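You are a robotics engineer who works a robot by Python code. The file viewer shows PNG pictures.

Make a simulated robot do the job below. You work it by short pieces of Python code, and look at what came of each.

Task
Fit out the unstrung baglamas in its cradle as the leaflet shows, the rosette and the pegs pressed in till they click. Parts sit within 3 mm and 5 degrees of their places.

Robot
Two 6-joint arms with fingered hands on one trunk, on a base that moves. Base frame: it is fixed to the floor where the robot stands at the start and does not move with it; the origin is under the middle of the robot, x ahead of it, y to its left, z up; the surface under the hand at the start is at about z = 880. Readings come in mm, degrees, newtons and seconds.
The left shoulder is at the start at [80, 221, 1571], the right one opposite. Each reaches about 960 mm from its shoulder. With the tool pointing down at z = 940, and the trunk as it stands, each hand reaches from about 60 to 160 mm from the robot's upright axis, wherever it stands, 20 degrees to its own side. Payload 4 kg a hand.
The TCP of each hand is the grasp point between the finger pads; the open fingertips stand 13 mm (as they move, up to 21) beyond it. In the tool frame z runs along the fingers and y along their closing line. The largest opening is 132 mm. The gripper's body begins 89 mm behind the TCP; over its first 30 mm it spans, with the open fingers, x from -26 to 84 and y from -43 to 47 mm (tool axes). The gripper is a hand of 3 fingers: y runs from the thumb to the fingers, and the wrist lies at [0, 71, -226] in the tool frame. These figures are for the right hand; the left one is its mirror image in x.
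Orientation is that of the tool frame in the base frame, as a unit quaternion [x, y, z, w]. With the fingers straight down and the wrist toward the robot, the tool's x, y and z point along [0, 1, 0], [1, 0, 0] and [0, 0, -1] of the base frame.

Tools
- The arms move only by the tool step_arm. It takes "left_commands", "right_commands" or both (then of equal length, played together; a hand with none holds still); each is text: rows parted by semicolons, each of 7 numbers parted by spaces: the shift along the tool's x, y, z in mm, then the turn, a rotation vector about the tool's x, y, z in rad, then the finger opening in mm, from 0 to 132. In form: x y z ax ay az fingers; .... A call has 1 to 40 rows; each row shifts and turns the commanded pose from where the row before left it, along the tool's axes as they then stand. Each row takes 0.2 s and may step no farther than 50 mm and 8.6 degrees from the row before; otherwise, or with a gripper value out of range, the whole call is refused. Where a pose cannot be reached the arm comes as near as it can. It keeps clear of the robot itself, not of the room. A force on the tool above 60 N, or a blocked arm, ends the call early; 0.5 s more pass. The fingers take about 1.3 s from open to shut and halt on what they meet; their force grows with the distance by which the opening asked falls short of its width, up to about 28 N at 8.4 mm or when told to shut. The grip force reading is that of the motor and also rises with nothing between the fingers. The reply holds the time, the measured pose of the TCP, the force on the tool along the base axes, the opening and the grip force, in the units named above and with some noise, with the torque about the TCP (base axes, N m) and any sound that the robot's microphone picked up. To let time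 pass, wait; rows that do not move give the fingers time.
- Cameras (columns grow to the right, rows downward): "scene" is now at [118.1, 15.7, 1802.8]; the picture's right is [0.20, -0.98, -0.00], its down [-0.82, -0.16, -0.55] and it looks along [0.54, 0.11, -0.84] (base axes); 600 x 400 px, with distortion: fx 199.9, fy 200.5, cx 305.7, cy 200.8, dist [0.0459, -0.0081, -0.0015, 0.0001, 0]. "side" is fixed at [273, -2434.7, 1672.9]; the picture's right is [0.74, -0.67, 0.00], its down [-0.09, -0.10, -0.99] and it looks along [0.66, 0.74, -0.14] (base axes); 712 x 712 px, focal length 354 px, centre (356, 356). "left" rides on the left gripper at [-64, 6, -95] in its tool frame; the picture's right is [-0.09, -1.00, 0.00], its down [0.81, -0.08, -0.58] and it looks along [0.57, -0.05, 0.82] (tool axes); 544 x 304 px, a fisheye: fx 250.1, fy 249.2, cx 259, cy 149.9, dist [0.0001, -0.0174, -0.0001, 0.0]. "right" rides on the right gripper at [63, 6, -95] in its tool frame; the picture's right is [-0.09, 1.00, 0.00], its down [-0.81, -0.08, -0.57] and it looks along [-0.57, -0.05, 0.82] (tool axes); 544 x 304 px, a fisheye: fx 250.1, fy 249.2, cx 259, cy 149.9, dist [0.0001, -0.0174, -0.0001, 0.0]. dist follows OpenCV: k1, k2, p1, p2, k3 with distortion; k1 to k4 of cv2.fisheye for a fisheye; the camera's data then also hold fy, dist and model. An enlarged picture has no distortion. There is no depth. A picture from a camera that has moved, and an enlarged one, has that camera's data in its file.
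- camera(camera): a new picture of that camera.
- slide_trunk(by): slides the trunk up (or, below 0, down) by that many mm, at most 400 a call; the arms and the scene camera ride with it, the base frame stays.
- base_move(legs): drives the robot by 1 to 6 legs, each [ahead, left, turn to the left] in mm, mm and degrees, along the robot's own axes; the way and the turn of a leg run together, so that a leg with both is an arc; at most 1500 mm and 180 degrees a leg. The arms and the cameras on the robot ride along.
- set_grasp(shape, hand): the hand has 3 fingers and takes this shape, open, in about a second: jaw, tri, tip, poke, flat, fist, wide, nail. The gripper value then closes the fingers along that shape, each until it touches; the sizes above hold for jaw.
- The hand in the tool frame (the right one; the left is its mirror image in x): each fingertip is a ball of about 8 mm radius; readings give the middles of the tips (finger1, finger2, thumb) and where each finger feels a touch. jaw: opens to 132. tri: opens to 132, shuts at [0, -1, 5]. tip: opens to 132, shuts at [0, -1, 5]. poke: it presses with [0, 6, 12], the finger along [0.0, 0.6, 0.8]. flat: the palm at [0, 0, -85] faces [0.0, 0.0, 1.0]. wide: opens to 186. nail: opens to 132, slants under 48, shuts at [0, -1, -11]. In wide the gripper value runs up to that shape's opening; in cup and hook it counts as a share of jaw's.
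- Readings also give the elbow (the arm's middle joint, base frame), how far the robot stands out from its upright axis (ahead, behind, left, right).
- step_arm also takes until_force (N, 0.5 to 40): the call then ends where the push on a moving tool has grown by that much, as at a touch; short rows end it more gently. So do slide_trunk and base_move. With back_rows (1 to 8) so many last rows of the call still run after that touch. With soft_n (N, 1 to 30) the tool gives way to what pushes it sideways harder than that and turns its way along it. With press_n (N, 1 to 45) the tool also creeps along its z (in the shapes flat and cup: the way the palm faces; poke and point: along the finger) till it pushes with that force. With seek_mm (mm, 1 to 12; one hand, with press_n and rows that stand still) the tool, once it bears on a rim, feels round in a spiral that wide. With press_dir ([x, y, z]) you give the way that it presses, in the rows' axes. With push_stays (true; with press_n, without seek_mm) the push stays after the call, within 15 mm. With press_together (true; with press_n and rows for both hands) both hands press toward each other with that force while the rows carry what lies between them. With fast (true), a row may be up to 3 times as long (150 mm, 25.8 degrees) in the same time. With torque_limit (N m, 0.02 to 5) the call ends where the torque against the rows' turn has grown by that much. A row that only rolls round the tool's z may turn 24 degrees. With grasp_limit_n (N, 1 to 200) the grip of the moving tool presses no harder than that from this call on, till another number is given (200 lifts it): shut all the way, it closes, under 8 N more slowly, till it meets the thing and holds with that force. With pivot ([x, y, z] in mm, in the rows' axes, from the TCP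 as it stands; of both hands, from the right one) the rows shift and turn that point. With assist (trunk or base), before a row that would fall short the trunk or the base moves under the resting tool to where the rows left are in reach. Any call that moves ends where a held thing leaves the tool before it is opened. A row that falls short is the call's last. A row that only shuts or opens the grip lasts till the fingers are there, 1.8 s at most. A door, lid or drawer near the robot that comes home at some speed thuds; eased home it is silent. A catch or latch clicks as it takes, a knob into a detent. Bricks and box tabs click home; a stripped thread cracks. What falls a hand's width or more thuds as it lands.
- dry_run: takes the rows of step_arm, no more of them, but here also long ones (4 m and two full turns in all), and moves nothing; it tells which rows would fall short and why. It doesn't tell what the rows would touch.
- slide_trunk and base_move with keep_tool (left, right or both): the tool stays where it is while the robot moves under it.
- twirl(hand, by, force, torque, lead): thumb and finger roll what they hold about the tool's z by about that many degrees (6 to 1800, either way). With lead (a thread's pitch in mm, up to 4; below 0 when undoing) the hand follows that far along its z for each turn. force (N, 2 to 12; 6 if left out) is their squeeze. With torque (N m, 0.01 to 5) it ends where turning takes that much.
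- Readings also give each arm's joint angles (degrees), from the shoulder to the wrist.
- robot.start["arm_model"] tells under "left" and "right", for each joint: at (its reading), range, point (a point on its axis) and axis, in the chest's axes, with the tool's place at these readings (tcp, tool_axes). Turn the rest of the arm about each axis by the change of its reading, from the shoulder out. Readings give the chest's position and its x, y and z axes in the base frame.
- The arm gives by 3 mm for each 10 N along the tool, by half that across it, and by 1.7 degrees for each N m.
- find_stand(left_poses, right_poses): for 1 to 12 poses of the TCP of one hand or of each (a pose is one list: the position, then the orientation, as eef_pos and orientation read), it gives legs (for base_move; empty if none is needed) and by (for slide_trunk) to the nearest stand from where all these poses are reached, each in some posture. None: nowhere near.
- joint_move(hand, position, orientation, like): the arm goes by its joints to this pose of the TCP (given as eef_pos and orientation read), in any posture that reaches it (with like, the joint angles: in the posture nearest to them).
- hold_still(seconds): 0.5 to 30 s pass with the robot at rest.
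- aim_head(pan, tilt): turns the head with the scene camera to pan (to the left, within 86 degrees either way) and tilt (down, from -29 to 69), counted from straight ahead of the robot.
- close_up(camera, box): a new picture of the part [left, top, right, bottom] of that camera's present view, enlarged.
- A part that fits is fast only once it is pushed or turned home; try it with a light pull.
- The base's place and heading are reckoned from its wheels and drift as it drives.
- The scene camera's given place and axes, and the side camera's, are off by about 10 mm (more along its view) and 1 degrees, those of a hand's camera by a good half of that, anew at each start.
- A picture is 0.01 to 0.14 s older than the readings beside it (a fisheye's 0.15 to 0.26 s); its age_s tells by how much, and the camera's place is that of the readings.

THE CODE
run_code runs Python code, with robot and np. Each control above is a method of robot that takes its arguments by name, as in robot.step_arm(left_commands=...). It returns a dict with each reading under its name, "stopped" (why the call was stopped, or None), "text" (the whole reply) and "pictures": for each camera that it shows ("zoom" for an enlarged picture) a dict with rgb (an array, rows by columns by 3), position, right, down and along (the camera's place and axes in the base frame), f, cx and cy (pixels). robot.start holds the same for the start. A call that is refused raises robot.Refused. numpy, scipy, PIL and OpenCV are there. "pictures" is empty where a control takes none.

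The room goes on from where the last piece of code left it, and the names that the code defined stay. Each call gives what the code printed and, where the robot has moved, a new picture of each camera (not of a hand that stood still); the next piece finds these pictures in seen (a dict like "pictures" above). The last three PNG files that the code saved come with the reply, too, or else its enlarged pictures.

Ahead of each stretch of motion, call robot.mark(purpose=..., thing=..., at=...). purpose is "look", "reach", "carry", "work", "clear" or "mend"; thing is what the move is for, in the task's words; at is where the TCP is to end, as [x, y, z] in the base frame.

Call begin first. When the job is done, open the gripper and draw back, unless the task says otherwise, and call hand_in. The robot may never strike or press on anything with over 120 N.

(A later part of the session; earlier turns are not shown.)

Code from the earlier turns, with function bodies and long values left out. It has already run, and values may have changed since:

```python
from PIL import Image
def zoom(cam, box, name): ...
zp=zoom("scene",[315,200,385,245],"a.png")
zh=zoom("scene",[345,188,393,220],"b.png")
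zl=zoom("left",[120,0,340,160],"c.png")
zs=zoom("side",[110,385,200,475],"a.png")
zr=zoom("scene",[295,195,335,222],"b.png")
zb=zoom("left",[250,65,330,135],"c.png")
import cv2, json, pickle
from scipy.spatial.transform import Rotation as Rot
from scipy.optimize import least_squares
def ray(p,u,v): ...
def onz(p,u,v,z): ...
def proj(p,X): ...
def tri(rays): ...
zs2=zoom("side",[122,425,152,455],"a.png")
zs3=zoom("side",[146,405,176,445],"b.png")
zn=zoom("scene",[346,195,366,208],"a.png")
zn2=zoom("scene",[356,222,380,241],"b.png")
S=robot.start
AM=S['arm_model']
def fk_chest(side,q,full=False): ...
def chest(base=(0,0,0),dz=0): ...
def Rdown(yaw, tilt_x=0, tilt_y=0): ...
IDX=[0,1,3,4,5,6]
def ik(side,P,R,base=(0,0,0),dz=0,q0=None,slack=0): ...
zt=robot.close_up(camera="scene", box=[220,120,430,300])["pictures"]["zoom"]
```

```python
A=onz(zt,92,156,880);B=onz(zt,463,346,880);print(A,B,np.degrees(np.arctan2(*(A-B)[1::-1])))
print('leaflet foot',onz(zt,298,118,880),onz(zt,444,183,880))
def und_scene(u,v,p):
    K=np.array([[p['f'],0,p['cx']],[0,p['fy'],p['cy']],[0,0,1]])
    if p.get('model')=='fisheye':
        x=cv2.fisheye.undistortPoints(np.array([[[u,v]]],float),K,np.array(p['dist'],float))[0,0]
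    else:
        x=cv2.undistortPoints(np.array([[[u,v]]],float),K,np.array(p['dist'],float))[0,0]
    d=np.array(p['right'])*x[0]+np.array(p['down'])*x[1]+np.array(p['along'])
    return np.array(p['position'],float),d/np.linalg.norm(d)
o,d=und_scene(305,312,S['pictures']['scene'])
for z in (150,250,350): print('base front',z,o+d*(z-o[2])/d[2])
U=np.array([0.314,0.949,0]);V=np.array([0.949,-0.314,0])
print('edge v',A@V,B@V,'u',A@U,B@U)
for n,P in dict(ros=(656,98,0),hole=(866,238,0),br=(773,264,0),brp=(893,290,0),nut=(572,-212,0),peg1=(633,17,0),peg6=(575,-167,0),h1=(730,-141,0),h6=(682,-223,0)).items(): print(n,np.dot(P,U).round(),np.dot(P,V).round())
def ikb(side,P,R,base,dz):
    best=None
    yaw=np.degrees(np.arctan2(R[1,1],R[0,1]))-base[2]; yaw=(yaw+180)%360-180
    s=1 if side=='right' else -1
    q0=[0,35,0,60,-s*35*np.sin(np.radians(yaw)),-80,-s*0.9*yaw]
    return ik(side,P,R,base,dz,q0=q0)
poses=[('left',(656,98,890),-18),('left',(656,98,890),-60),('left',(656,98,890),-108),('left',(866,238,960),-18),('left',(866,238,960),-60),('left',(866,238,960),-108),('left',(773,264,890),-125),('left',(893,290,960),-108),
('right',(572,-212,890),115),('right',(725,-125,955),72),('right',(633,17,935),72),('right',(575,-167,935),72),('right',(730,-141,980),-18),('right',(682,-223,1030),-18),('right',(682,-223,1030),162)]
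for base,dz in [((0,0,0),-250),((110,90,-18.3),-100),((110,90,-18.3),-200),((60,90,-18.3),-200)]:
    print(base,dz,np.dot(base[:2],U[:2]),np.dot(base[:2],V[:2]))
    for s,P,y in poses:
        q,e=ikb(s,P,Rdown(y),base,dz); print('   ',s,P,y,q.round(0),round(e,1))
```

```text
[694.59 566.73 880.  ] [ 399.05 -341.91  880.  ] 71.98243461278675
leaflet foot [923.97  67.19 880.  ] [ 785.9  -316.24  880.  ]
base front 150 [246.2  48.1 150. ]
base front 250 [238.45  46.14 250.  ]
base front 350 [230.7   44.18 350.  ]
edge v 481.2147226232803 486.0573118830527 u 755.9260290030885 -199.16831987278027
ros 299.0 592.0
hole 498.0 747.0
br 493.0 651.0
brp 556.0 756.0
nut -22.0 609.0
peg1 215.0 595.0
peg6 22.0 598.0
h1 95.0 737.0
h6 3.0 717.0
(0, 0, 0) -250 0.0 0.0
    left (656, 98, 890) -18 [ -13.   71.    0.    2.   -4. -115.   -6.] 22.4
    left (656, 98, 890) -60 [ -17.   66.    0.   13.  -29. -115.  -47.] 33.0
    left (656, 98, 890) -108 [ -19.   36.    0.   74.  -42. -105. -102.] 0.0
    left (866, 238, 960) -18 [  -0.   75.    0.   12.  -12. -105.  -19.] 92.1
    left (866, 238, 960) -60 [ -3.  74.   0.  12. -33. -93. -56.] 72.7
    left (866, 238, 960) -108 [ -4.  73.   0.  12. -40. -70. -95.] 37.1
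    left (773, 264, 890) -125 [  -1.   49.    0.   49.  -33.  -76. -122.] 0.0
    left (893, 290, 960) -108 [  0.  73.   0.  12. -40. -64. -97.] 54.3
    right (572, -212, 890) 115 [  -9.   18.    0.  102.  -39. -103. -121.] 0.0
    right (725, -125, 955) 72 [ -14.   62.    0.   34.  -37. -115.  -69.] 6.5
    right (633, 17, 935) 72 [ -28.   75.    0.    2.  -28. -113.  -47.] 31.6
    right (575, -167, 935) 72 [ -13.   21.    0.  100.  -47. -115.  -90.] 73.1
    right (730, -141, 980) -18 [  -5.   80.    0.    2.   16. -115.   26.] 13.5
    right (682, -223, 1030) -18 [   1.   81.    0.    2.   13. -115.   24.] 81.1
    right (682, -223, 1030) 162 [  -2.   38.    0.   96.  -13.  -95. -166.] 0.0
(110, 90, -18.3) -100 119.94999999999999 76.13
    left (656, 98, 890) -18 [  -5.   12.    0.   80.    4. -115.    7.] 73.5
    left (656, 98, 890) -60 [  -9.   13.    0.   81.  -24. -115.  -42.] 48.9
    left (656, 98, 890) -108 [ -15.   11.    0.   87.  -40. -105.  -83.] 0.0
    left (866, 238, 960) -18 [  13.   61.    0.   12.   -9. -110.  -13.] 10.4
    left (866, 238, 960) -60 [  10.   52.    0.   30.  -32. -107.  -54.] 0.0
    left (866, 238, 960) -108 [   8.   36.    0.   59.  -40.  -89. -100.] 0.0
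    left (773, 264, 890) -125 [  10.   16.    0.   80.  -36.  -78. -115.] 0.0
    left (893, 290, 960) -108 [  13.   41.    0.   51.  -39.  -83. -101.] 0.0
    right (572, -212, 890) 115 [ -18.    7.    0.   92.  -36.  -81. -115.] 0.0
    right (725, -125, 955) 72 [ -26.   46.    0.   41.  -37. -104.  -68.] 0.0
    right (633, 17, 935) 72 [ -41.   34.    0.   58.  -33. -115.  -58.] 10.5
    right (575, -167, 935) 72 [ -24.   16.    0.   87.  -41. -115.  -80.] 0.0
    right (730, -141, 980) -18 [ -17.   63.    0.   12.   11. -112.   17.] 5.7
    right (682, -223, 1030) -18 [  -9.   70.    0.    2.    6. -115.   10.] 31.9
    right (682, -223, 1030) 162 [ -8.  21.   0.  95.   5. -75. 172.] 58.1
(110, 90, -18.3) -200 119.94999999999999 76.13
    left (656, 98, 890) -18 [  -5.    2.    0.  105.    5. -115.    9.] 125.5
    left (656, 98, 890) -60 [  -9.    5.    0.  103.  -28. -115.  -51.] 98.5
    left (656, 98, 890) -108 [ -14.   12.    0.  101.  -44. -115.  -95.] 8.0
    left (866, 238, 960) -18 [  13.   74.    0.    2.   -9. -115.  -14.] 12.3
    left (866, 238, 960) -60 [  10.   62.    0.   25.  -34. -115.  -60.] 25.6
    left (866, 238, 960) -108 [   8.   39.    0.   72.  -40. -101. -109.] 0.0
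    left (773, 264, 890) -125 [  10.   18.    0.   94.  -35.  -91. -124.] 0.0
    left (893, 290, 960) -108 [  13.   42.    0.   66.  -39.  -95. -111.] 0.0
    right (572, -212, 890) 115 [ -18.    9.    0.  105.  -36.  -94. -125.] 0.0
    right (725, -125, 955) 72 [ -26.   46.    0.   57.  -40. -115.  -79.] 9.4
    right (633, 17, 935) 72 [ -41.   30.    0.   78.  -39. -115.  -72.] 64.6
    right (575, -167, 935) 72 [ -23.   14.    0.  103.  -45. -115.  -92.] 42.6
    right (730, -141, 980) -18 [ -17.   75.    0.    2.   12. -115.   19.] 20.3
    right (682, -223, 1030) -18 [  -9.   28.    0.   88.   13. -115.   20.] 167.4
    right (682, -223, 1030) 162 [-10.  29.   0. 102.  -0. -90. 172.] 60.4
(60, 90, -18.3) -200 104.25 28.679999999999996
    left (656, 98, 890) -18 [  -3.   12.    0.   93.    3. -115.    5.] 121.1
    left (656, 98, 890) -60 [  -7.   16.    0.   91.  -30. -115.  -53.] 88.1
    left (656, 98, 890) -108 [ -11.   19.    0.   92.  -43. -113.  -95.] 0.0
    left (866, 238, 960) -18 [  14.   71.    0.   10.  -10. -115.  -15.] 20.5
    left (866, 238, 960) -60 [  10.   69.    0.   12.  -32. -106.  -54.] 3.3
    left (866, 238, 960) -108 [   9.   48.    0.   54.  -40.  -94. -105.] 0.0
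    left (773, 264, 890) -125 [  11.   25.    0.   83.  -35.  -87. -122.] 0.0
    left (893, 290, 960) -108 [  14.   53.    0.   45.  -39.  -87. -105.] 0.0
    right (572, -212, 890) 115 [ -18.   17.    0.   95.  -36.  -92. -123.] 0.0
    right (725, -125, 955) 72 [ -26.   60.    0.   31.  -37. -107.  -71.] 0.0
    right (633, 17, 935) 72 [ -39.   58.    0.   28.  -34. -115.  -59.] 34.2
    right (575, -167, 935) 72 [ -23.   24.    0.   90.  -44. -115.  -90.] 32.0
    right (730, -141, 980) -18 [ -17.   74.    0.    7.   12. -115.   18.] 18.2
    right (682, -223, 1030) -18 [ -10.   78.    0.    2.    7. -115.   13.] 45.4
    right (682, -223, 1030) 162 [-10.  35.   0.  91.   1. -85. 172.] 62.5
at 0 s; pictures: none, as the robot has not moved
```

```python
def rodr(a,t):
    K=np.array([[0,-a[2],a[1]],[a[2],0,-a[0]],[-a[1],a[0],0]])
    return np.eye(3)+np.sin(t)*K+(1-np.cos(t))*K@K
MD={s:dict(P=np.array(AM[s]['point']),A=np.array([np.array(a)/max(np.linalg.norm(a),1e-9) for a in AM[s]['axis']]),at=np.array(AM[s]['at']),tcp=np.array(AM[s]['tcp']),T=Rot.from_matrix(np.array(AM[s]['tool_axes']).T).as_matrix(),rg=np.array(AM[s]['range'])) for s in AM}
def fkj(side,q):
    m=MD[side];R=np.eye(3);t=np.zeros(3);ps=[];ax=[]
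    for i in IDX:
        p=m['P'][i];a=m['A'][i];ps.append(R@p+t);ax.append(R@a)
        Ri=rodr(a,np.radians(q[i]-m['at'][i]));t=t+R@(p-Ri@p);R=R@Ri
    P=R@m['tcp']+t;ps=np.array(ps);ax=np.array(ax)
    return P,R@m['T'],np.vstack([np.cross(ax,P-ps).T,200*ax.T])
def ikf(side,P,R,base,dz,q0=None):
    c,C=chest(base,dz);Pc=C.T@(np.array(P)-c);Rc=C.T@R
    s=1 if side=='right' else -1
    if q0 is None:
        sh=MD[side]['P'][0];az=np.degrees(np.arctan2(Pc[1]-sh[1],Pc[0]-sh[0]))
        yaw=(np.degrees(np.arctan2(Rc[1,1],Rc[0,1]))-az+180)%360-180
        q0=[-s*az,25,0,65,-s*35*np.sin(np.radians(yaw)),-80,-s*0.9*yaw]
    q=np.array(q0,float)
    for it in range(30):
        p,r,J=fkj(side,q)
        e=np.r_[Pc-p,200*Rot.from_matrix(Rc@r.T).as_rotvec()]
        if np.linalg.norm(e)<0.05:break
        d=np.degrees(np.linalg.solve(J.T@J+25*np.eye(6),J.T@e));d*=min(1,15/np.abs(d).max())
        q[IDX]+=d; q[3]=max(q[3],13)
    rg=MD[side]['rg'].copy();rg[3,0]=13
    mg=np.minimum(q-rg[:,0],rg[:,1]-q)[IDX].min()
    return q,(mg if np.linalg.norm(e)<1 else -np.linalg.norm(e))
poses=[('left',(656,98,890),-108),('left',(656,98,1000),-108),('left',(866,238,960),-108),('left',(773,264,890),-125),('left',(893,290,960),-108),
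('right',(572,-212,890),115),('right',(725,-125,955),72),('right',(633,17,935),72),('right',(633,17,990),72),('right',(575,-167,990),72),('right',(730,-141,980),162),('right',(682,-223,1030),162),('right',(682,-223,975),162)]
res=[]
for bu in (40,80,120,160):
  for bv in (60,100,140,170):
    for h in (-30,-18.3,-8):
      for dz in (0,-40,-80):
        b=bu*U+bv*V;base=(b[0],b[1],h)
        res.append((min(ikf(s,P,Rdown(y),base,dz)[1] for s,P,y in poses),bu,bv,h,dz))
res.sort(reverse=True)
for r_ in res[:12]:print(np.round(r_,1))
_,bu,bv,h,dz=res[0];b=bu*U+bv*V
for s,P,y in poses:
    q,e=ikf(s,P,Rdown(y),(b[0],b[1],h),dz); print('   ',s,P,y,q.round(0),round(e,1))
```

```text
[  0.  160.  100.  -18.3   0. ]
[ -0.9 120.  170.  -30.    0. ]
[ -1.3  80.  140.  -18.3   0. ]
[ -2. 160. 170. -30.   0.]
[ -3.1 120.  140.  -18.3   0. ]
[ -3.5 120.  140.  -30.  -40. ]
[ -3.7 160.  140.  -18.3   0. ]
[ -4.6 160.  140.  -30.  -40. ]
[ -4.6  80.  170.  -18.3   0. ]
[ -4.7 120.  100.  -18.3 -40. ]
[ -4.7  40.  170.  -18.3   0. ]
[ -5.2  80.  170.  -30.  -40. ]
    left (656, 98, 890) -108 [-20.  11.   0.  70. -37. -96. -68.] 19.4
    left (656, 98, 1000) -108 [ -20.    9.    0.   91.  -40. -111.  -80.] 4.5
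    left (866, 238, 960) -108 [  5.  33.   0.  47. -41. -80. -87.] 34.5
    left (773, 264, 890) -125 [   6.   13.    0.   67.  -40.  -68. -101.] 47.2
    left (893, 290, 960) -108 [ 10.  38.   0.  39. -41. -74. -89.] 26.3
    right (572, -212, 890) 115 [ -13.    3.    0.   80.  -38.  -65. -109.] 49.7
    right (725, -125, 955) 72 [-24.  43.   0.  29. -36. -90. -61.] 16.2
    right (633, 17, 935) 72 [ -40.   28.    0.   52.  -31. -106.  -52.] 9.4
    right (633, 17, 990) 72 [ -40.   26.    0.   65.  -33. -115.  -58.] 0.3
    right (575, -167, 990) 72 [ -20.   10.    0.   88.  -40. -109.  -80.] 6.4
    right (730, -141, 980) 162 [ -18.   21.    0.   71.  -14.  -54. -158.] 13.8
    right (682, -223, 1030) 162 [  -8.   14.    0.   89.   -5.  -63. -172.] 0.0
    right (682, -223, 975) 162 [  -8.   14.    0.   80.   -6.  -54. -171.] 1.1
at 0 s; pictures: none, as the robot has not moved
```

```python
def search(poses,bus,bvs=(100,140,170),hs=(-30,-18.3,-8,0),dzs=(0,-40,-80),top=4):
    res=[]
    for bu in bus:
      for bv in bvs:
        for h in hs:
          for dz in dzs:
            b=bu*U+bv*V;base=(b[0],b[1],h);m=99
            for s,P,y,t in poses:
                m=min(m,ikf(s,P,Rdown(y,0,t),base,dz)[1])
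                if m<-3:break
            res.append((m,bu,bv,h,dz))
    res.sort(reverse=True)
    for r_ in res[:top]:print(np.round(r_,1))
    _,bu,bv,h,dz=res[0];b=bu*U+bv*V
    for s,P,y,t in poses:
        q,e=ikf(s,P,Rdown(y,0,t),(b[0],b[1],h),dz); print('   ',s,P,y,t,q.round(0),round(e,1))
Lp=[('left',(656,98,890),-125,0),('left',(656,98,980),-125,0),('left',(866,238,960),-125,0),('left',(773,264,890),-125,0),('left',(893,290,960),-108,0)]
Np=[('right',(572,-212,890),115,0),('right',(725,-125,955),72,0),('right',(725,-125,1000),72,0)]
def Pg(s,y1,y2,t): return [(s,(633,17,935),y1,t),(s,(633,17,975),y1,t),(s,(575,-167,975),y1,t),(s,(730,-141,980),y2,t),(s,(682,-223,1020),y2,t),(s,(682,-223,975),y2,t)]
for t in (-15,15):
    print('right pegs tilt',t, Rdown(72,0,t)[:,2]); search(Lp+Np+Pg('right',72,162,t),(40,80,120,160))
print('left pegs'); search(Lp+Np+Pg('left',-108,-198,0),(-40,0,40,80,120))
```

```text
right pegs tilt -15 [ 0.25 -0.08 -0.97]
[  3.7  80.  140.  -18.3   0. ]
[  2.4  40.  170.  -18.3   0. ]
[  2.1 120.  140.  -30.  -40. ]
[  1.7 120.  170.  -30.    0. ]
    left (656, 98, 890) -125 0 [-11.  -2.   0.  85. -40. -81. -90.] 33.8
    left (656, 98, 980) -125 0 [-11.  -4.   0. 102. -40. -93. -99.] 22.2
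    left (866, 238, 960) -125 0 [  14.   23.    0.   64.  -36.  -68. -113.] 46.7
    left (773, 264, 890) -125 0 [  17.    9.    0.   72.  -37.  -62. -111.] 53.1
    left (893, 290, 960) -108 0 [ 19.  33.   0.  48. -40. -71. -99.] 35.3
    right (572, -212, 890) 115 0 [-27.   1.   0.  81. -40. -74. -98.] 41.3
    right (725, -125, 955) 72 0 [-32.  44.   0.  27. -33. -94. -54.] 13.9
    right (725, -125, 1000) 72 0 [ -32.   39.    0.   45.  -34. -105.  -61.] 10.3
    right (633, 17, 935) 72 -15 [ -53.   26.    0.   53.  -34. -105.  -33.] 10.2
    right (633, 17, 975) 72 -15 [ -53.   25.    0.   63.  -36. -111.  -38.] 3.7
    right (575, -167, 975) 72 -15 [ -36.    2.    0.   94.  -42. -107.  -57.] 8.3
    right (730, -141, 980) 162 -15 [ -22.   15.    0.   77.   -4.  -51. -152.] 20.1
    right (682, -223, 1020) 162 -15 [ -11.    8.    0.   93.    5.  -60. -164.] 7.5
    right (682, -223, 975) 162 -15 [ -11.    8.    0.   86.    5.  -52. -165.] 6.7
right pegs tilt 15 [-0.25  0.08 -0.97]
[  2.1 160.  100.  -18.3   0. ]
[ -0.8 160.  170.  -30.    0. ]
[ -2.8 120.  140.  -18.3   0. ]
[ -3.2 160.  170.    0.  -40. ]
    left (656, 98, 890) -125 0 [-21.   7.   0.  74. -40. -86. -81.] 28.8
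    left (656, 98, 980) -125 0 [-21.   6.   0.  91. -40. -98. -91.] 16.9
    left (866, 238, 960) -125 0 [   5.   29.    0.   55.  -39.  -71. -103.] 42.4
    left (773, 264, 890) -125 0 [   6.   13.    0.   67.  -40.  -68. -101.] 47.2
    left (893, 290, 960) -108 0 [ 10.  38.   0.  39. -41. -74. -89.] 26.3
    right (572, -212, 890) 115 0 [ -13.    3.    0.   80.  -38.  -65. -109.] 49.7
    right (725, -125, 955) 72 0 [-24.  43.   0.  29. -36. -90. -61.] 16.2
    right (725, -125, 1000) 72 0 [ -24.   38.    0.   46.  -37. -100.  -68.] 14.9
    right (633, 17, 935) 72 15 [-36.  46.   0.  19. -24. -99. -56.] 5.5
    right (633, 17, 975) 72 15 [ -36.   37.    0.   42.  -26. -113.  -62.] 2.3
    right (575, -167, 975) 72 15 [ -18.   19.    0.   72.  -37. -113.  -86.] 2.1
    right (730, -141, 980) 162 15 [ -24.   24.    0.   64.  -31.  -58. -152.] 19.5
    right (682, -223, 1020) 162 15 [ -15.   16.    0.   84.  -23.  -63. -168.] 4.5
    right (682, -223, 975) 162 15 [ -15.   16.    0.   76.  -25.  -57. -164.] 8.0
left pegs
[  4.7 120.  140.   -8.    0. ]
[  3.1  80.  140.   -8.    0. ]
[  2.8 120.  100.   -8.  -40. ]
[  1.2 120.  170.   -8.    0. ]
    left (656, 98, 890) -125 0 [-27.   6.   0.  76. -40. -84. -84.] 31.0
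    left (656, 98, 980) -125 0 [-27.   4.   0.  93. -40. -96. -94.] 19.1
    left (866, 238, 960) -125 0 [  -2.   29.    0.   54.  -39.  -69. -105.] 40.9
    left (773, 264, 890) -125 0 [  -1.   14.    0.   65.  -39.  -65. -103.] 49.7
    left (893, 290, 960) -108 0 [  3.  40.   0.  35. -42. -71. -90.] 22.2
    right (572, -212, 890) 115 0 [ -10.   -8.    0.   91.  -39.  -70. -103.] 44.8
    right (725, -125, 955) 72 0 [ -19.   26.    0.   58.  -35. -104.  -64.] 11.3
    right (725, -125, 1000) 72 0 [ -19.   25.    0.   68.  -37. -110.  -69.] 4.7
    left (633, 17, 935) -108 0 [ -37.   14.    0.   74.  -36. -105.  -67.] 10.4
    left (633, 17, 975) -108 0 [ -37.   13.    0.   81.  -38. -110.  -71.] 4.8
    left (575, -167, 975) -108 0 [ -54.   35.    0.   47.  -29. -110.  -49.] 5.3
    left (730, -141, 980) -198 0 [ -38.   28.    0.   59.  -22.  -53. -144.] 28.0
    left (682, -223, 1020) -198 0 [ -47.   34.    0.   56.  -27.  -60. -136.] 36.4
    left (682, -223, 975) -198 0 [ -47.   36.    0.   45.  -30.  -52. -130.] 32.4
at 0 s; pictures: none, as the robot has not moved
```

```python
b=85*U+140*V;print(b)
RL=Rot.from_quat(S['left_orientation']).as_matrix()
for f in (0,.5,1):
    print(ikf('left',S['left_eef_pos'],RL,(b[0]*f,b[1]*f,-18.3*f),0,q0=AM['left']['at']))
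for bu,bv in [(70,130),(85,140),(100,140),(85,155),(100,125)]:
    b=bu*U+bv*V;print(bu,bv)
    for s,P,y,t in Lp+Np+[('right',(633,17,930),72,0),('right',(633,17,960),72,0),('right',(575,-167,960),72,0),('right',(730,-141,980),162,0),('right',(682,-223,1020),162,0),('right',(682,-223,975),162,0)]:
        q,e=ikf(s,P,Rdown(y,0,t),(b[0],b[1],-18.3),0); print(round(e,1),end=' ')
    print()
zf=zoom("right",[380,60,520,200],"a.png")
zf2=zoom("right",[30,110,160,240],"b.png")
zf3=zoom("scene",[385,195,425,255],"c.png")
```

```text
[159.55  36.7    0.  ]
(array([  -0.08,   37.71,    0.  ,   54.57,    0.01, -103.62,    0.08]), np.float64(11.378711595425884))
(array([   8.74,   17.37,    0.  ,   87.13,    0.09, -115.83,    0.44]), np.float64(-0.8307796669000851))
(array([  18.15,    0.67,    0.  ,  108.56,    0.03, -120.57,    0.16]), np.float64(-5.566909562597445))
70 130
35.1 23.4 47.0 54.1 29.4 41.1 -73.3 13.0 14.6 6.7 3.5 26.3 12.8 14.9 
85 140
33.3 21.7 46.3 52.6 36.0 41.7 16.4 10.1 10.2 3.8 3.4 24.6 11.1 13.0 
100 140
31.9 20.2 45.1 51.3 37.8 42.9 18.4 9.5 8.6 2.7 4.2 22.7 9.1 10.8 
85 155
32.9 21.3 45.4 52.5 41.5 40.8 16.2 7.7 7.8 1.9 2.4 25.1 11.6 13.6 
100 125
32.4 20.7 46.1 51.6 31.6 43.7 11.1 12.1 10.9 4.6 5.2 22.3 8.7 10.4 
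a.png 0.87 times; it has an f, cx and cy of its own {'position': array([ 623.3, -264.1, 1079.9]), 'right': array([ 1.  , -0.09, -0.  ]), 'down': array([-0.07, -0.81,  0.57]), 'along': array([-0.06, -0.57, -0.82]), 'f': 217.0, 'cx': 78.5, 'cy': 465.2, 'age_s': 0.226} (544, 544, 3)
b.png 2.10 times; it has an f, cx and cy of its own {'position': array([ 623.3, -264.1, 1079.9]), 'right': array([ 1.  , -0.09, -0.  ]), 'down': array([-0.07, -0.81,  0.57]), 'along': array([-0.06, -0.57, -0.82]), 'f': 525.5, 'cx': 764.4, 'cy': 183.1, 'age_s': 0.226} (544, 544, 3)
c.png 6.68 times; it has an f, cx and cy of its own {'position': array([ 118.1,   15.7, 1802.8]), 'right': array([ 0.2 , -0.98, -0.  ]), 'down': array([-0.82, -0.16, -0.55]), 'along': array([ 0.54,  0.11, -0.84]), 'f': 1334.4, 'cx': -354.4, 'cy': 38.0, 'age_s': 0.098} (396, 600, 3)
at 0 s; pictures: a.png, b.png, c.png
```

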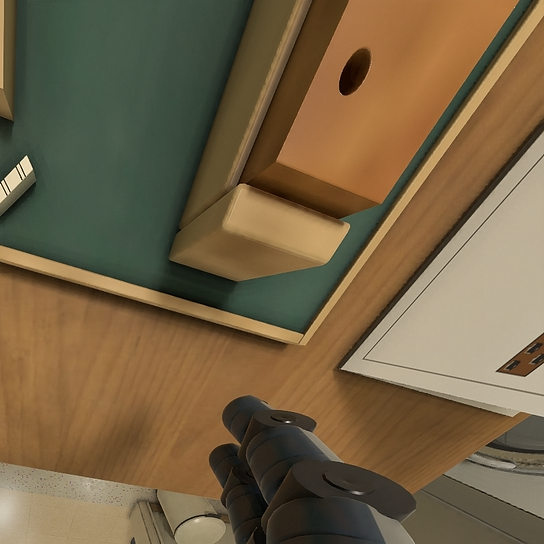

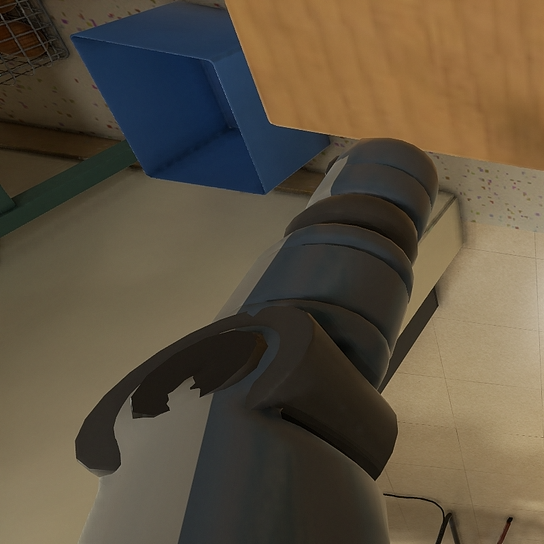

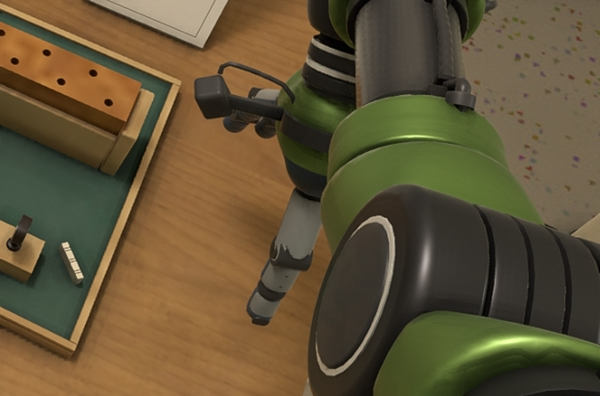

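```python
def crop(p,box,s,name=None,grid=0,gain=1.0,gamma=1.0):
    im=p['rgb'] if isinstance(p,dict) else p
    x0,y0,x1,y1=box
    a=im[y0:y1,x0:x1].astype(np.float32)/255
    a=np.clip(a*gain,0,1)**gamma
    a=cv2.resize((a*255).astype(np.uint8),None,fx=s,fy=s,interpolation=cv2.INTER_CUBIC)
    if grid:
        for x in range((x0//grid+1)*grid,x1,grid):
            X=int((x-x0+.5)*s);cv2.line(a,(X,0),(X,8),(255,255,0),1);cv2.putText(a,str(x),(X-12,20),0,0.35,(255,255,0),1)
            for y in range((y0//grid+1)*grid,y1,grid): cv2.circle(a,(X,int((y-y0+.5)*s)),1,(0,255,255),-1)
        for y in range((y0//grid+1)*grid,y1,grid):
            Y=int((y-y0+.5)*s);cv2.line(a,(0,Y),(8,Y),(255,255,0),1);cv2.putText(a,str(y),(10,Y+4),0,0.35,(255,255,0),1)
    if name: Image.fromarray(a).save(name)
    return a
_=crop(zn,(190,100,330,260),5,'a.png',grid=20,gamma=0.55)
_=crop(zn2,(270,180,390,320),5,'b.png',grid=20,gamma=0.8)
_=crop(zs3,(220,380,400,480),5,'c.png',grid=20,gamma=0.55)
```

```text
at 0 s; pictures: a.png, b.png, c.png
```

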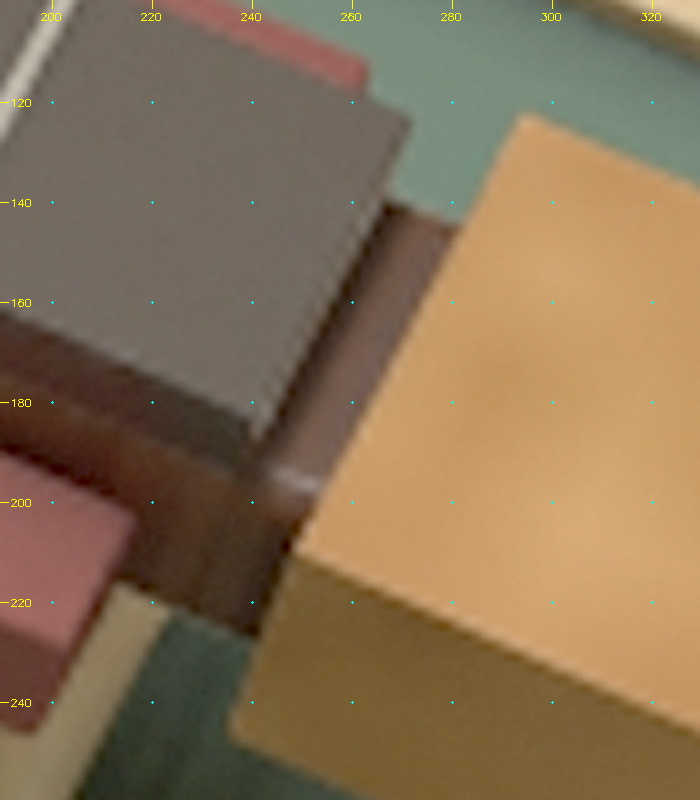

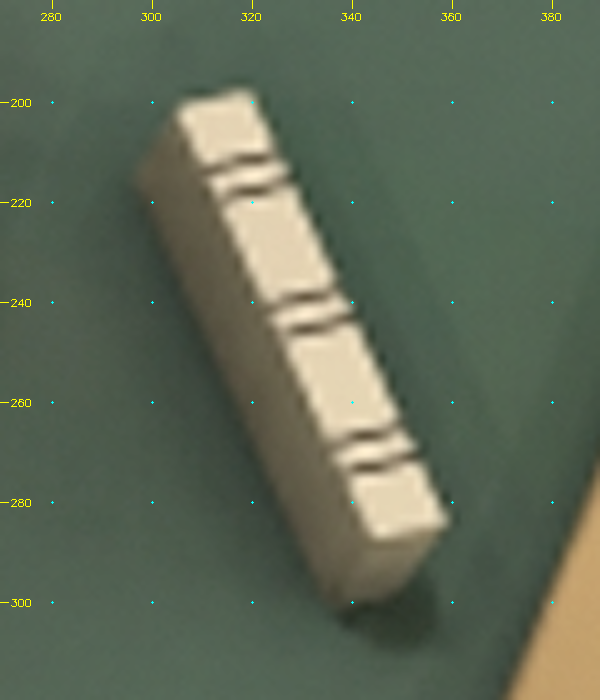

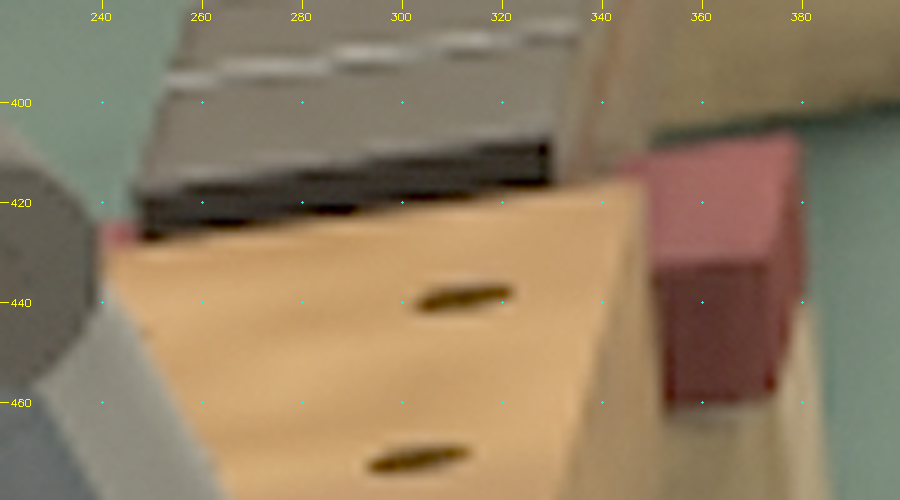

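```python
def uv_(P): return np.array([P@U,P@V,P[2]])
for n,uv in dict(fb_far=(271.5,123.5),fb_near=(240.5,185),fb_near_bot=(238,196),hd_far=(294.5,121.5),hd_near=(249,209),hd_near_bot=(235,246),fl_far1=(267,140),fl_far2=(281,145),fl_near1=(243,193),fl_near2=(254,197)).items():
    print(n,uv_(onz(zn,*uv,945)))
c=[onz(zn2,*uv,893) for uv in [(304.5,200.5),(319.5,197),(359.5,284),(344,287.5)]]
print(c,[np.linalg.norm(c[i]-c[(i+1)%4]) for i in range(4)], np.mean(c,0), np.degrees(np.arctan2(*(c[0]-c[3])[1::-1])))
for z in (885,884,883,882): print(z,proj(zn2,[c[3][0],c[3][1],z]),proj(zn2,[c[0][0],c[0][1],z]))
# heights from the right hand camera with the scene camera
print('hole6',tri([ray(zf,355,71),ray(zh,381,277)]))
print('head corner',tri([ray(zf,277,161),ray(zh,414,313)]),tri([ray(zf,382,204),ray(zh,443,243)]))
print('tray corner',tri([ray(zf,301,345),ray(zh,517,239)]))
print('nut corner',tri([ray(zf,29,156),ray(zn2,304.5,200.5)]))
```

```text
fb_far [123.92 741.79 945.  ]
fb_near [123.54 715.02 945.  ]
fb_near_bot [122.65 710.78 945.  ]
hd_far [117.83 746.13 945.  ]
hd_near [117.78 707.94 945.  ]
hd_near_bot [116.35 692.99 945.  ]
fl_far1 [122.76 735.14 945.  ]
fl_far2 [118.17 735.54 945.  ]
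fl_near1 [121.71 712.6  945.  ]
fl_near2 [118.13 712.9  945.  ]
[array([ 586.38, -204.16,  893.  ]), array([ 588.43, -208.59,  893.  ]), array([ 562.07, -221.02,  893.  ]), array([ 560.03, -216.5 ,  893.  ])] [np.float64(4.888392827946612), np.float64(29.148611184047002), np.float64(4.957080105200863), np.float64(29.094759901257195)] [ 574.23 -212.57  893.  ] 25.102148988901824
885 [336.76 298.38] [297.63 211.8 ]
884 [335.87 299.7 ] [296.79 213.16]
883 [334.98 301.01] [295.95 214.53]
882 [334.1  302.32] [295.11 215.89]
hole6 (array([ 684.16, -219.94,  969.81]), [15.262283818747777, 15.262283818747942])
head corner (array([ 675.11, -232.44,  962.14]), [15.309392385610822, 15.309392385610792]) (array([ 691.17, -243.07,  987.54]), [15.118267428161555, 15.118267428161614])
tray corner (array([ 692.06, -272.36,  988.27]), [12.085572157618937, 12.085572157618673])
nut corner (array([ 596.44, -199.44,  887.56]), [9.229663150606552, 9.229663150606665])
at 0 s; pictures: none, as the robot has not moved
```

```python
from scipy.interpolate import CubicSpline, PchipInterpolator
ST={'last':S}
LOG=[]
def pose(side,r=None):
    r=r or ST['last']
    return np.array(r[side+'_eef_pos'],float), Rot.from_quat(r[side+'_orientation']).as_matrix()
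def yaw_of(R): return np.degrees(np.arctan2(R[1,1],R[0,1]))
def keep(r):
    ST['last']=r; LOG.append({k:v for k,v in r.items() if k!='pictures'}); return r
def brief(r,sides=('left','right')):
    print('t',r['time_s'],'stopped',r['stopped'])
    for s in sides:
        P,R=pose(s,r)
        print(' ',s,P,'yaw %.1f'%yaw_of(R),'z',R[:,2].round(3),'F',r[s+'_ft_force'],'T',r[s+'_ft_torque'],'w',r[s+'_gripper_width'],'g',r[s+'_grip_force'],'q',r[s+'_joint angles'])
    known=('time_s','left_','right_','trunk','robot x','stands','chest','head pan')
    for l in r['text'].split('\n'):
        if not l.startswith(known) or 'touch' in l or 'mean' in l: print('  >',l)
def path(keys,n=None,step=28,dang=7.0,ease=True):
    # keys: list of (P,yaw,tilt_x,tilt_y,opening); smooth curve through them
    K=np.array([np.r_[k[0],k[1],k[2],k[3],k[4]] for k in keys],float)
    d=np.diff(K,axis=0)
    seg=np.maximum(np.linalg.norm(d[:,:3],axis=1)/step,np.linalg.norm(d[:,3:6],axis=1)/dang)+0.6
    s=np.r_[0,np.cumsum(seg)]
    f=PchipInterpolator(s,K,axis=0) if len(K)>2 else (lambda t: K[0]+np.outer(t/s[-1],d[0]))
    m=n or max(2,int(np.ceil(s[-1]*(1.15 if ease else 1))))
    while True:
        t=np.arange(m+1)/m
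        if ease: t=0.6*t+0.4*(3*t**2-2*t**3)
        X=f(t*s[-1]); out=[(x[:3],Rdown(*x[3:6]),x[6]) for x in X]
        ok=all(np.linalg.norm(b[0]-a[0])<48 and np.degrees(Rot.from_matrix(a[1].T@b[1]).magnitude())<8.4 for a,b in zip(out,out[1:]))
        if ok or n: return out
        m+=1
def rows(ps):
    o=[]
    for a,b in zip(ps,ps[1:]):
        d=a[1].T@(b[0]-a[0]); w=Rot.from_matrix(a[1].T@b[1]).as_rotvec()
        o.append('%.2f %.2f %.2f %.5f %.5f %.5f %.1f'%(*d,*w,min(132,max(0,b[2]))))
    return '; '.join(o)
def key_now(side,opening=None,near=0):
    P,R=pose(side)
    y=yaw_of(R)
    def f(x): return Rot.from_matrix(Rdown(*x).T@R).as_rotvec()
    x=least_squares(f,[y,0,0],xtol=1e-12).x
    x[0]=near+(x[0]-near+180)%360-180
    return (P,x[0],x[1],x[2],ST['last'][side+'_gripper_width'] if opening is None else opening)
def base_now():
    r=ST['last']; b=r['robot x, y, heading']; 
    return tuple(b), r['chest position'][2]-S['chest position'][2]
def margins(side,ps,base=None,dz=None):
    if base is None: base,dz=base_now()
    q=ST['last'][side+'_joint angles'];o=[]
    for P,R,g in ps:
        q,m=ikf(side,P,R,base,dz,q0=q);o.append(m)
    return np.round(o,0),q.round(0)
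c=onz(zr,233,213,890)
an=[np.degrees(np.arctan2(*(onz(zr,*uv,890)-c)[1::-1])) for uv in [(221,191),(243,191),(259,204),(261,222),(246,236),(224,236),(208,223),(206,205)]]
print(np.round(an,1), np.round((np.array(an)-71.7)%45,1))
print(key_now('left'),key_now('right'))
kl=[key_now('left',132),((658,100,990),-122,0,0,62)]
kr=[key_now('right',132),((612,-285,988),60,-4,0,60),((576,-212,985),115,0,0,30)]
pl=path(kl);pr=path(kr);n=max(len(pl),len(pr))-1
pl=path(kl,n);pr=path(kr,n);print(n)
print(margins('left',pl));print(margins('right',pr))
print(robot.dry_run(left_commands=rows(pl),right_commands=rows(pr))['text'])
```

```text
[  35.8  -10.7  -56.9  -99.4 -143.4  172.   126.1   82.1] [ 9.1  7.6  6.4  8.9  9.9 10.3  9.4 10.4]
(array([ 729.6,  220.3, 1041.1]), np.float64(0.0), np.float64(-28.662147098011665), np.float64(-4.640966131022991e-16), 132.1) (array([ 617.1, -328.3,  985.2]), np.float64(0.0), np.float64(0.1620813051373916), np.float64(2.982047685590334e-17), 132.0)
22
(array([11., 11., 11., 10., 10., 10., 11., 11., 12., 13., 15., 16., 18., 20., 21., 23., 25., 27., 29., 31., 32., 34., 36.]), array([-18.,  32.,   0.,  55., -40., -79., -98.]))
(array([ 2.,  1.,  0., -0.,  0.,  0.,  1.,  2.,  4.,  5.,  7.,  9., 11., 13., 16., 18., 20., 22., 24., 26., 28., 30., 31.]), array([  -9.,   14.,    0.,   81.,  -38.,  -84., -106.]))
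every row is in reach
left fingertips at the last pose, as now bent (base frame): [[606.0, 44.0, 985.0], [626.0, 32.0, 985.0], [695.0, 164.0, 986.0]]
right fingertips at the last pose, as now bent (base frame): [[532.0, -149.0, 982.0], [554.0, -139.0, 982.0], [606.0, -279.0, 983.0]]
at 0 s; pictures: scene, side
```

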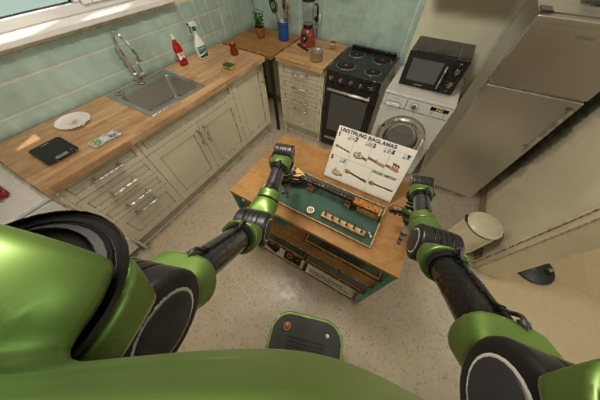

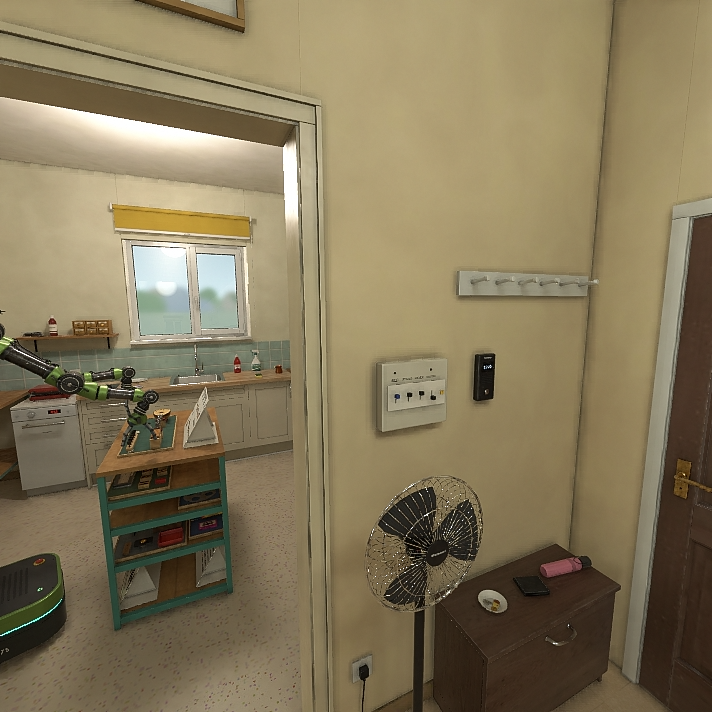

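```python
robot.mark(purpose="reach",thing="rosette (left hand) and nut (right hand)",at=[658,100,990])
r=keep(robot.set_grasp(shape="nail",hand="right"))
print(r['right_fingertips'])
r=keep(robot.step_arm(left_commands=rows(pl),right_commands=rows(pr)))
brief(r);print(r['left_fingertips'],r['right_fingertips'])
```

```text
[[12.5, 74.8, 4.6], [-12.3, 73.9, 5.2], [-0.4, -75.0, 4.1]]
t 6.8 stopped None
  left [655.4 100.4 990.9] yaw -121.7 z [ 0.  0. -1.] F [-0.3, 0.4, 1.0] T [-0.01, -0.07, 0.03] w 62.0 g 0.1 q [-18.7, 30.7, 0.0, 57.1, -39.7, -80.0, -98.6]
  right [ 573.8 -210.6  989.8] yaw 115.0 z [ 0. -0. -1.] F [0.4, -0.3, 0.2] T [0.02, 0.01, 0.02] w 29.6 g 0.1 q [-9.3, 13.1, 0.0, 83.4, -38.6, -84.9, -106.0]
  > left joints allow a turn about the tool's z of: [60.0, -50.0]
  > right joints allow a turn about the tool's z of: [50.0, -60.0]
[[-11.7, 39.2, 4.8], [12.0, 38.5, 5.2], [0.0, -40.4, 4.5]] [[11.7, 22.7, -10.8], [-12.0, 23.1, -10.9], [0.7, -23.7, -11.9]]
at 7 s; pictures: scene, right, left, side
```

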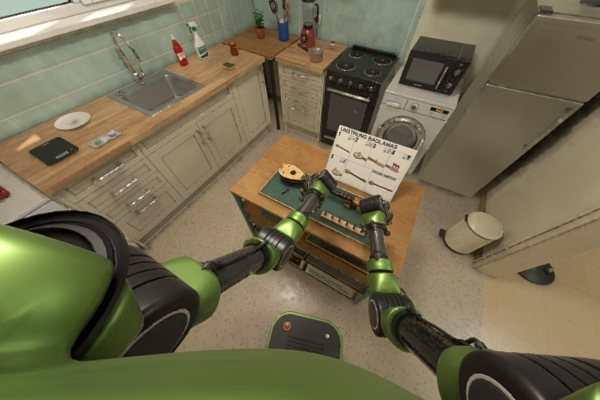

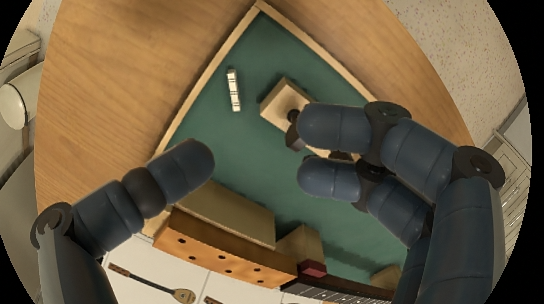

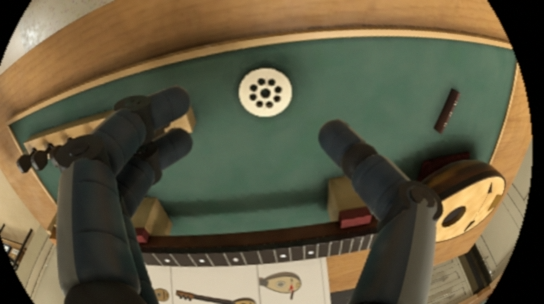

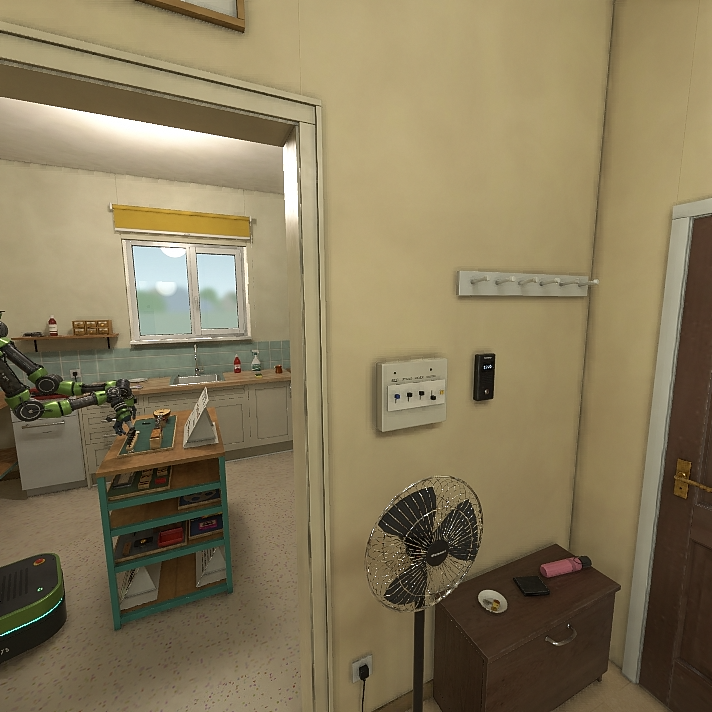

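```python
PICS={}
def projraw(p,X):
    X=np.atleast_2d(np.asarray(X,float))-p['position']
    Xc=np.stack([X@p['right'],X@p['down'],X@p['along']],-1)
    K=np.array([[p['f'],0,p['cx']],[0,p.get('fy',p['f']),p['cy']],[0,0,1]])
    if p.get('model')=='fisheye':
        rr=np.hypot(Xc[:,0],Xc[:,1]);th=np.arctan2(rr,Xc[:,2]);k=p['dist']
        td=th*(1+k[0]*th**2+k[1]*th**4+k[2]*th**6+k[3]*th**8)
        return np.stack([K[0,2]+K[0,0]*td*Xc[:,0]/rr,K[1,2]+K[1,1]*td*Xc[:,1]/rr],-1)
    return cv2.projectPoints(Xc,np.zeros(3),np.zeros(3),K,np.array(p.get('dist',np.zeros(5)),float))[0][:,0]
def zb_(cam,box,name,save=None):
    r=robot.close_up(camera=cam,box=[float(b) for b in box]);p=dict(r['pictures']['zoom']);p['cam']=cam;p['state']=LOG[-1] if LOG else S
    p['epoch']=ST.get('epoch',0);PICS[name]=p
    if save: Image.fromarray(p['rgb']).save(save)
    print(name,'f %.0f'%p['f'],p['rgb'].shape[:2])
    return p
for n,p,c in [('zh',zh,'scene'),('zp',zp,'scene'),('zr',zr,'scene'),('zn',zn,'scene'),('zn2',zn2,'scene'),('zl',zl,'left'),('zb',zb,'left'),('zf',zf,'right'),('zs',zs,'side'),('zs2',zs2,'side'),('zs3',zs3,'side')]:
    p['cam']=c;p['epoch']=0;p['state']=S;PICS[n]=p
zb_('right',[205,45,315,155],'R1a','a.png')
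zb_('right',[150,200,330,304],'R1b','b.png')
zb_('side',[100,385,160,445],'S1','c.png');
```

```text
R1a f 1140 (544, 544)
R1b f 613 (544, 544)
S1 f 4198 (712, 712)
at 7 s; pictures: a.png, b.png, c.png
```

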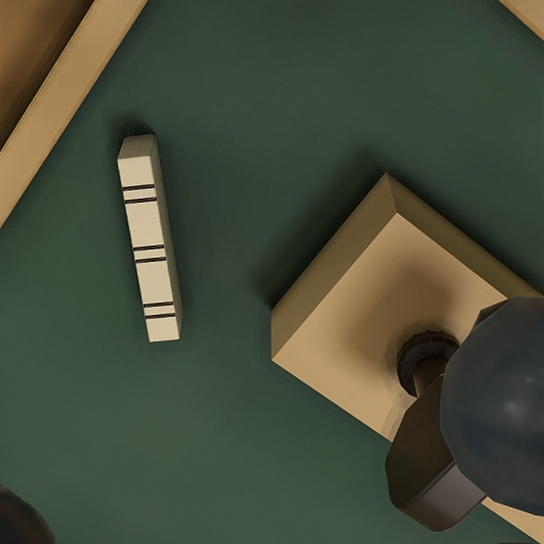

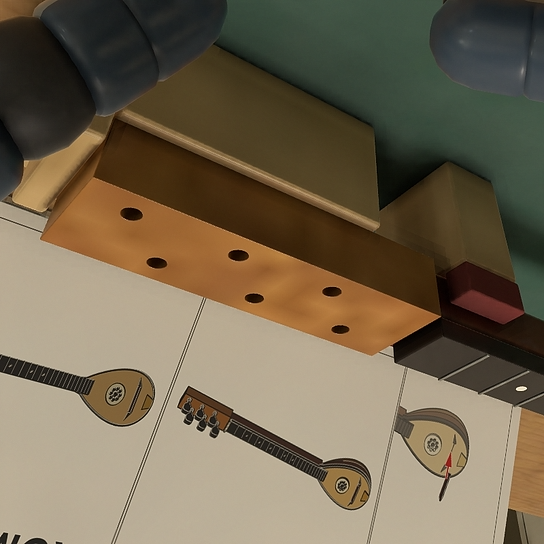

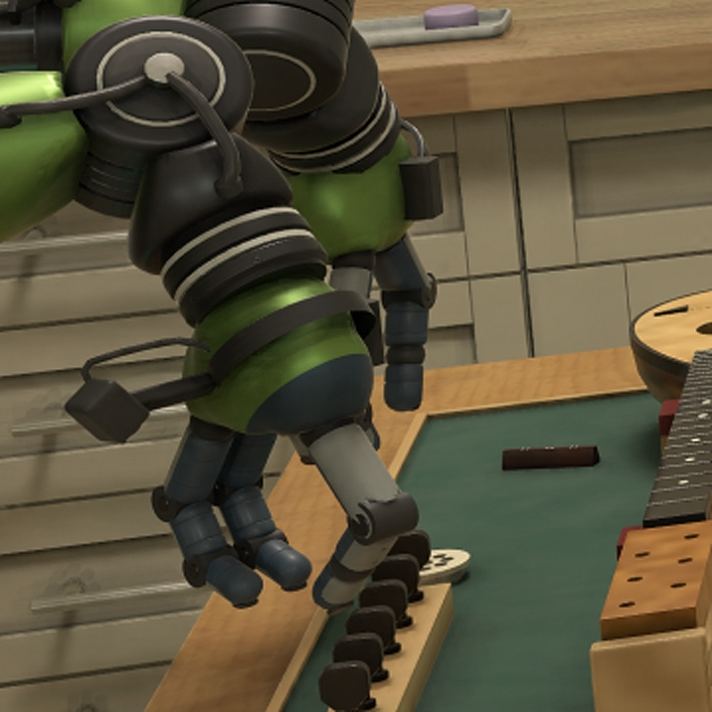

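```python
zb_('left',[225,52,305,132],'L1a','a.png')
zb_('scene',[265,158,315,194],'C1a','b.png')
zb_('right',[160,275,200,304],'R1c','c.png');
```

```text
L1a f 1564 (544, 544)
C1a f 2210 (396, 600)
R1c f 2029 (544, 544)
at 7 s; pictures: a.png, b.png, c.png
```

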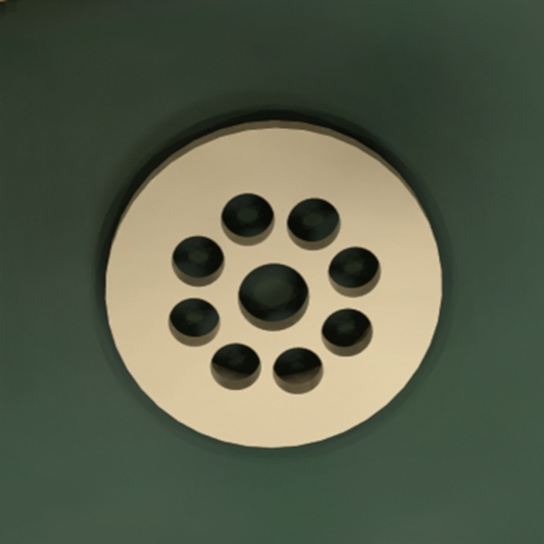

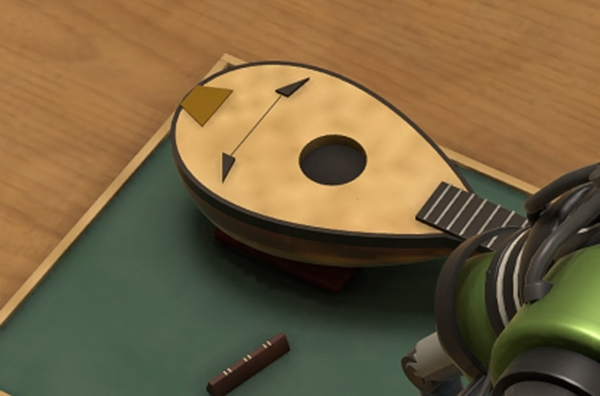

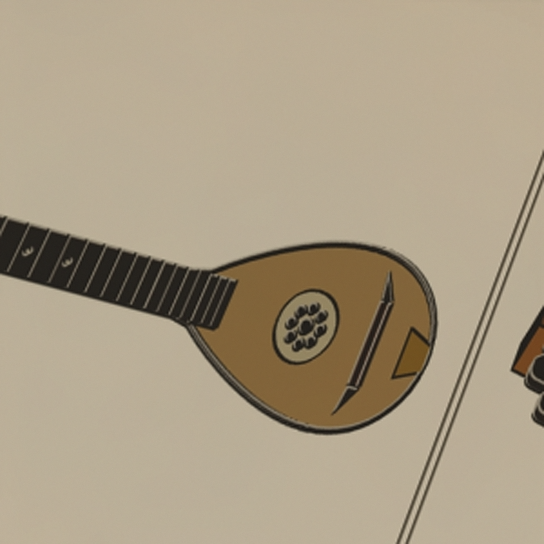

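```python
_=crop(PICS['R1c'],(250,260,410,420),5,'a.png',grid=20,gamma=0.7)
zb_('right',[104,258,140,286],'R1d','b.png')
zb_('right',[205,275,235,304],'R1e','c.png');
```

```text
R1d f 2029 (544, 544)
R1e f 2029 (544, 544)
at 7 s; pictures: a.png, b.png, c.png
```

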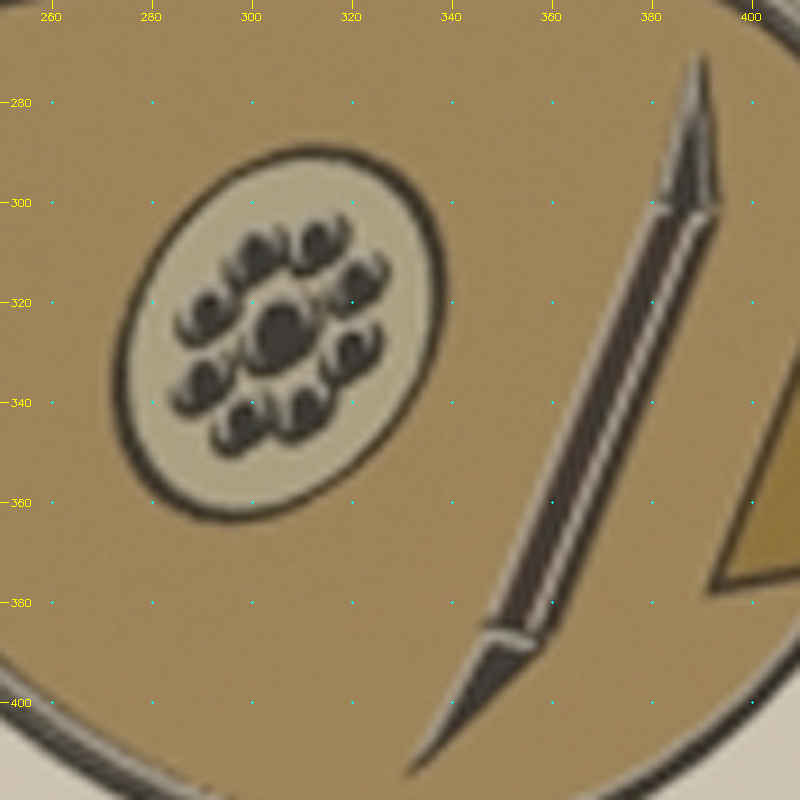

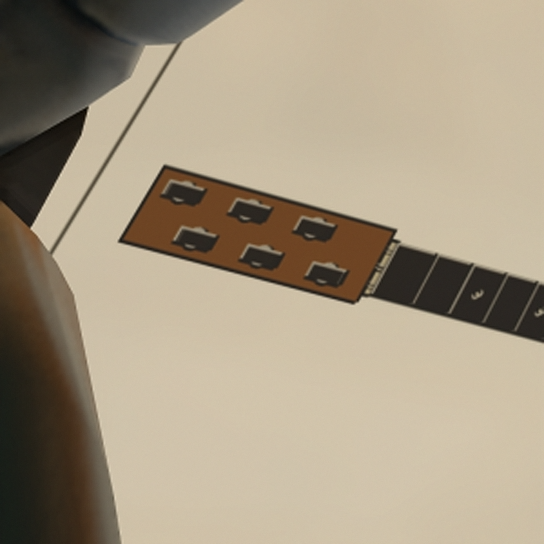

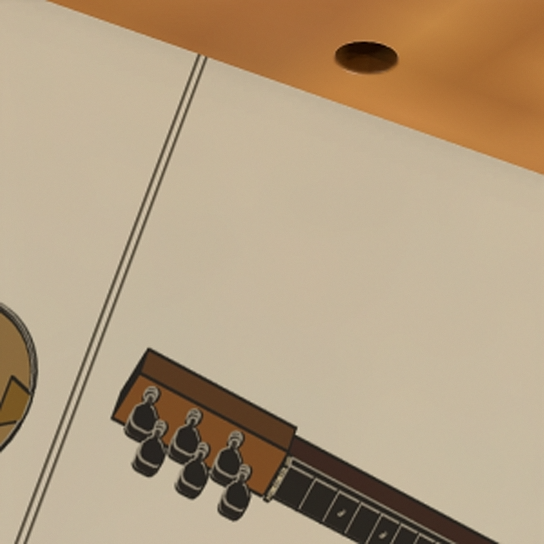

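```python
zb_('left',[405,160,510,250],'L1b','a.png')
zb_('left',[420,80,475,140],'L1c','b.png')
zb_('left',[130,215,380,290],'L1d','c.png');
zb_('right',[230,0,290,30],'R1f','d.png');
```

```text
L1b f 450 (544, 544)
L1c f 1102 (544, 544)
L1d f 433 (544, 544)
R1f f 1970 (544, 544)
at 7 s; pictures: b.png, c.png, d.png
```

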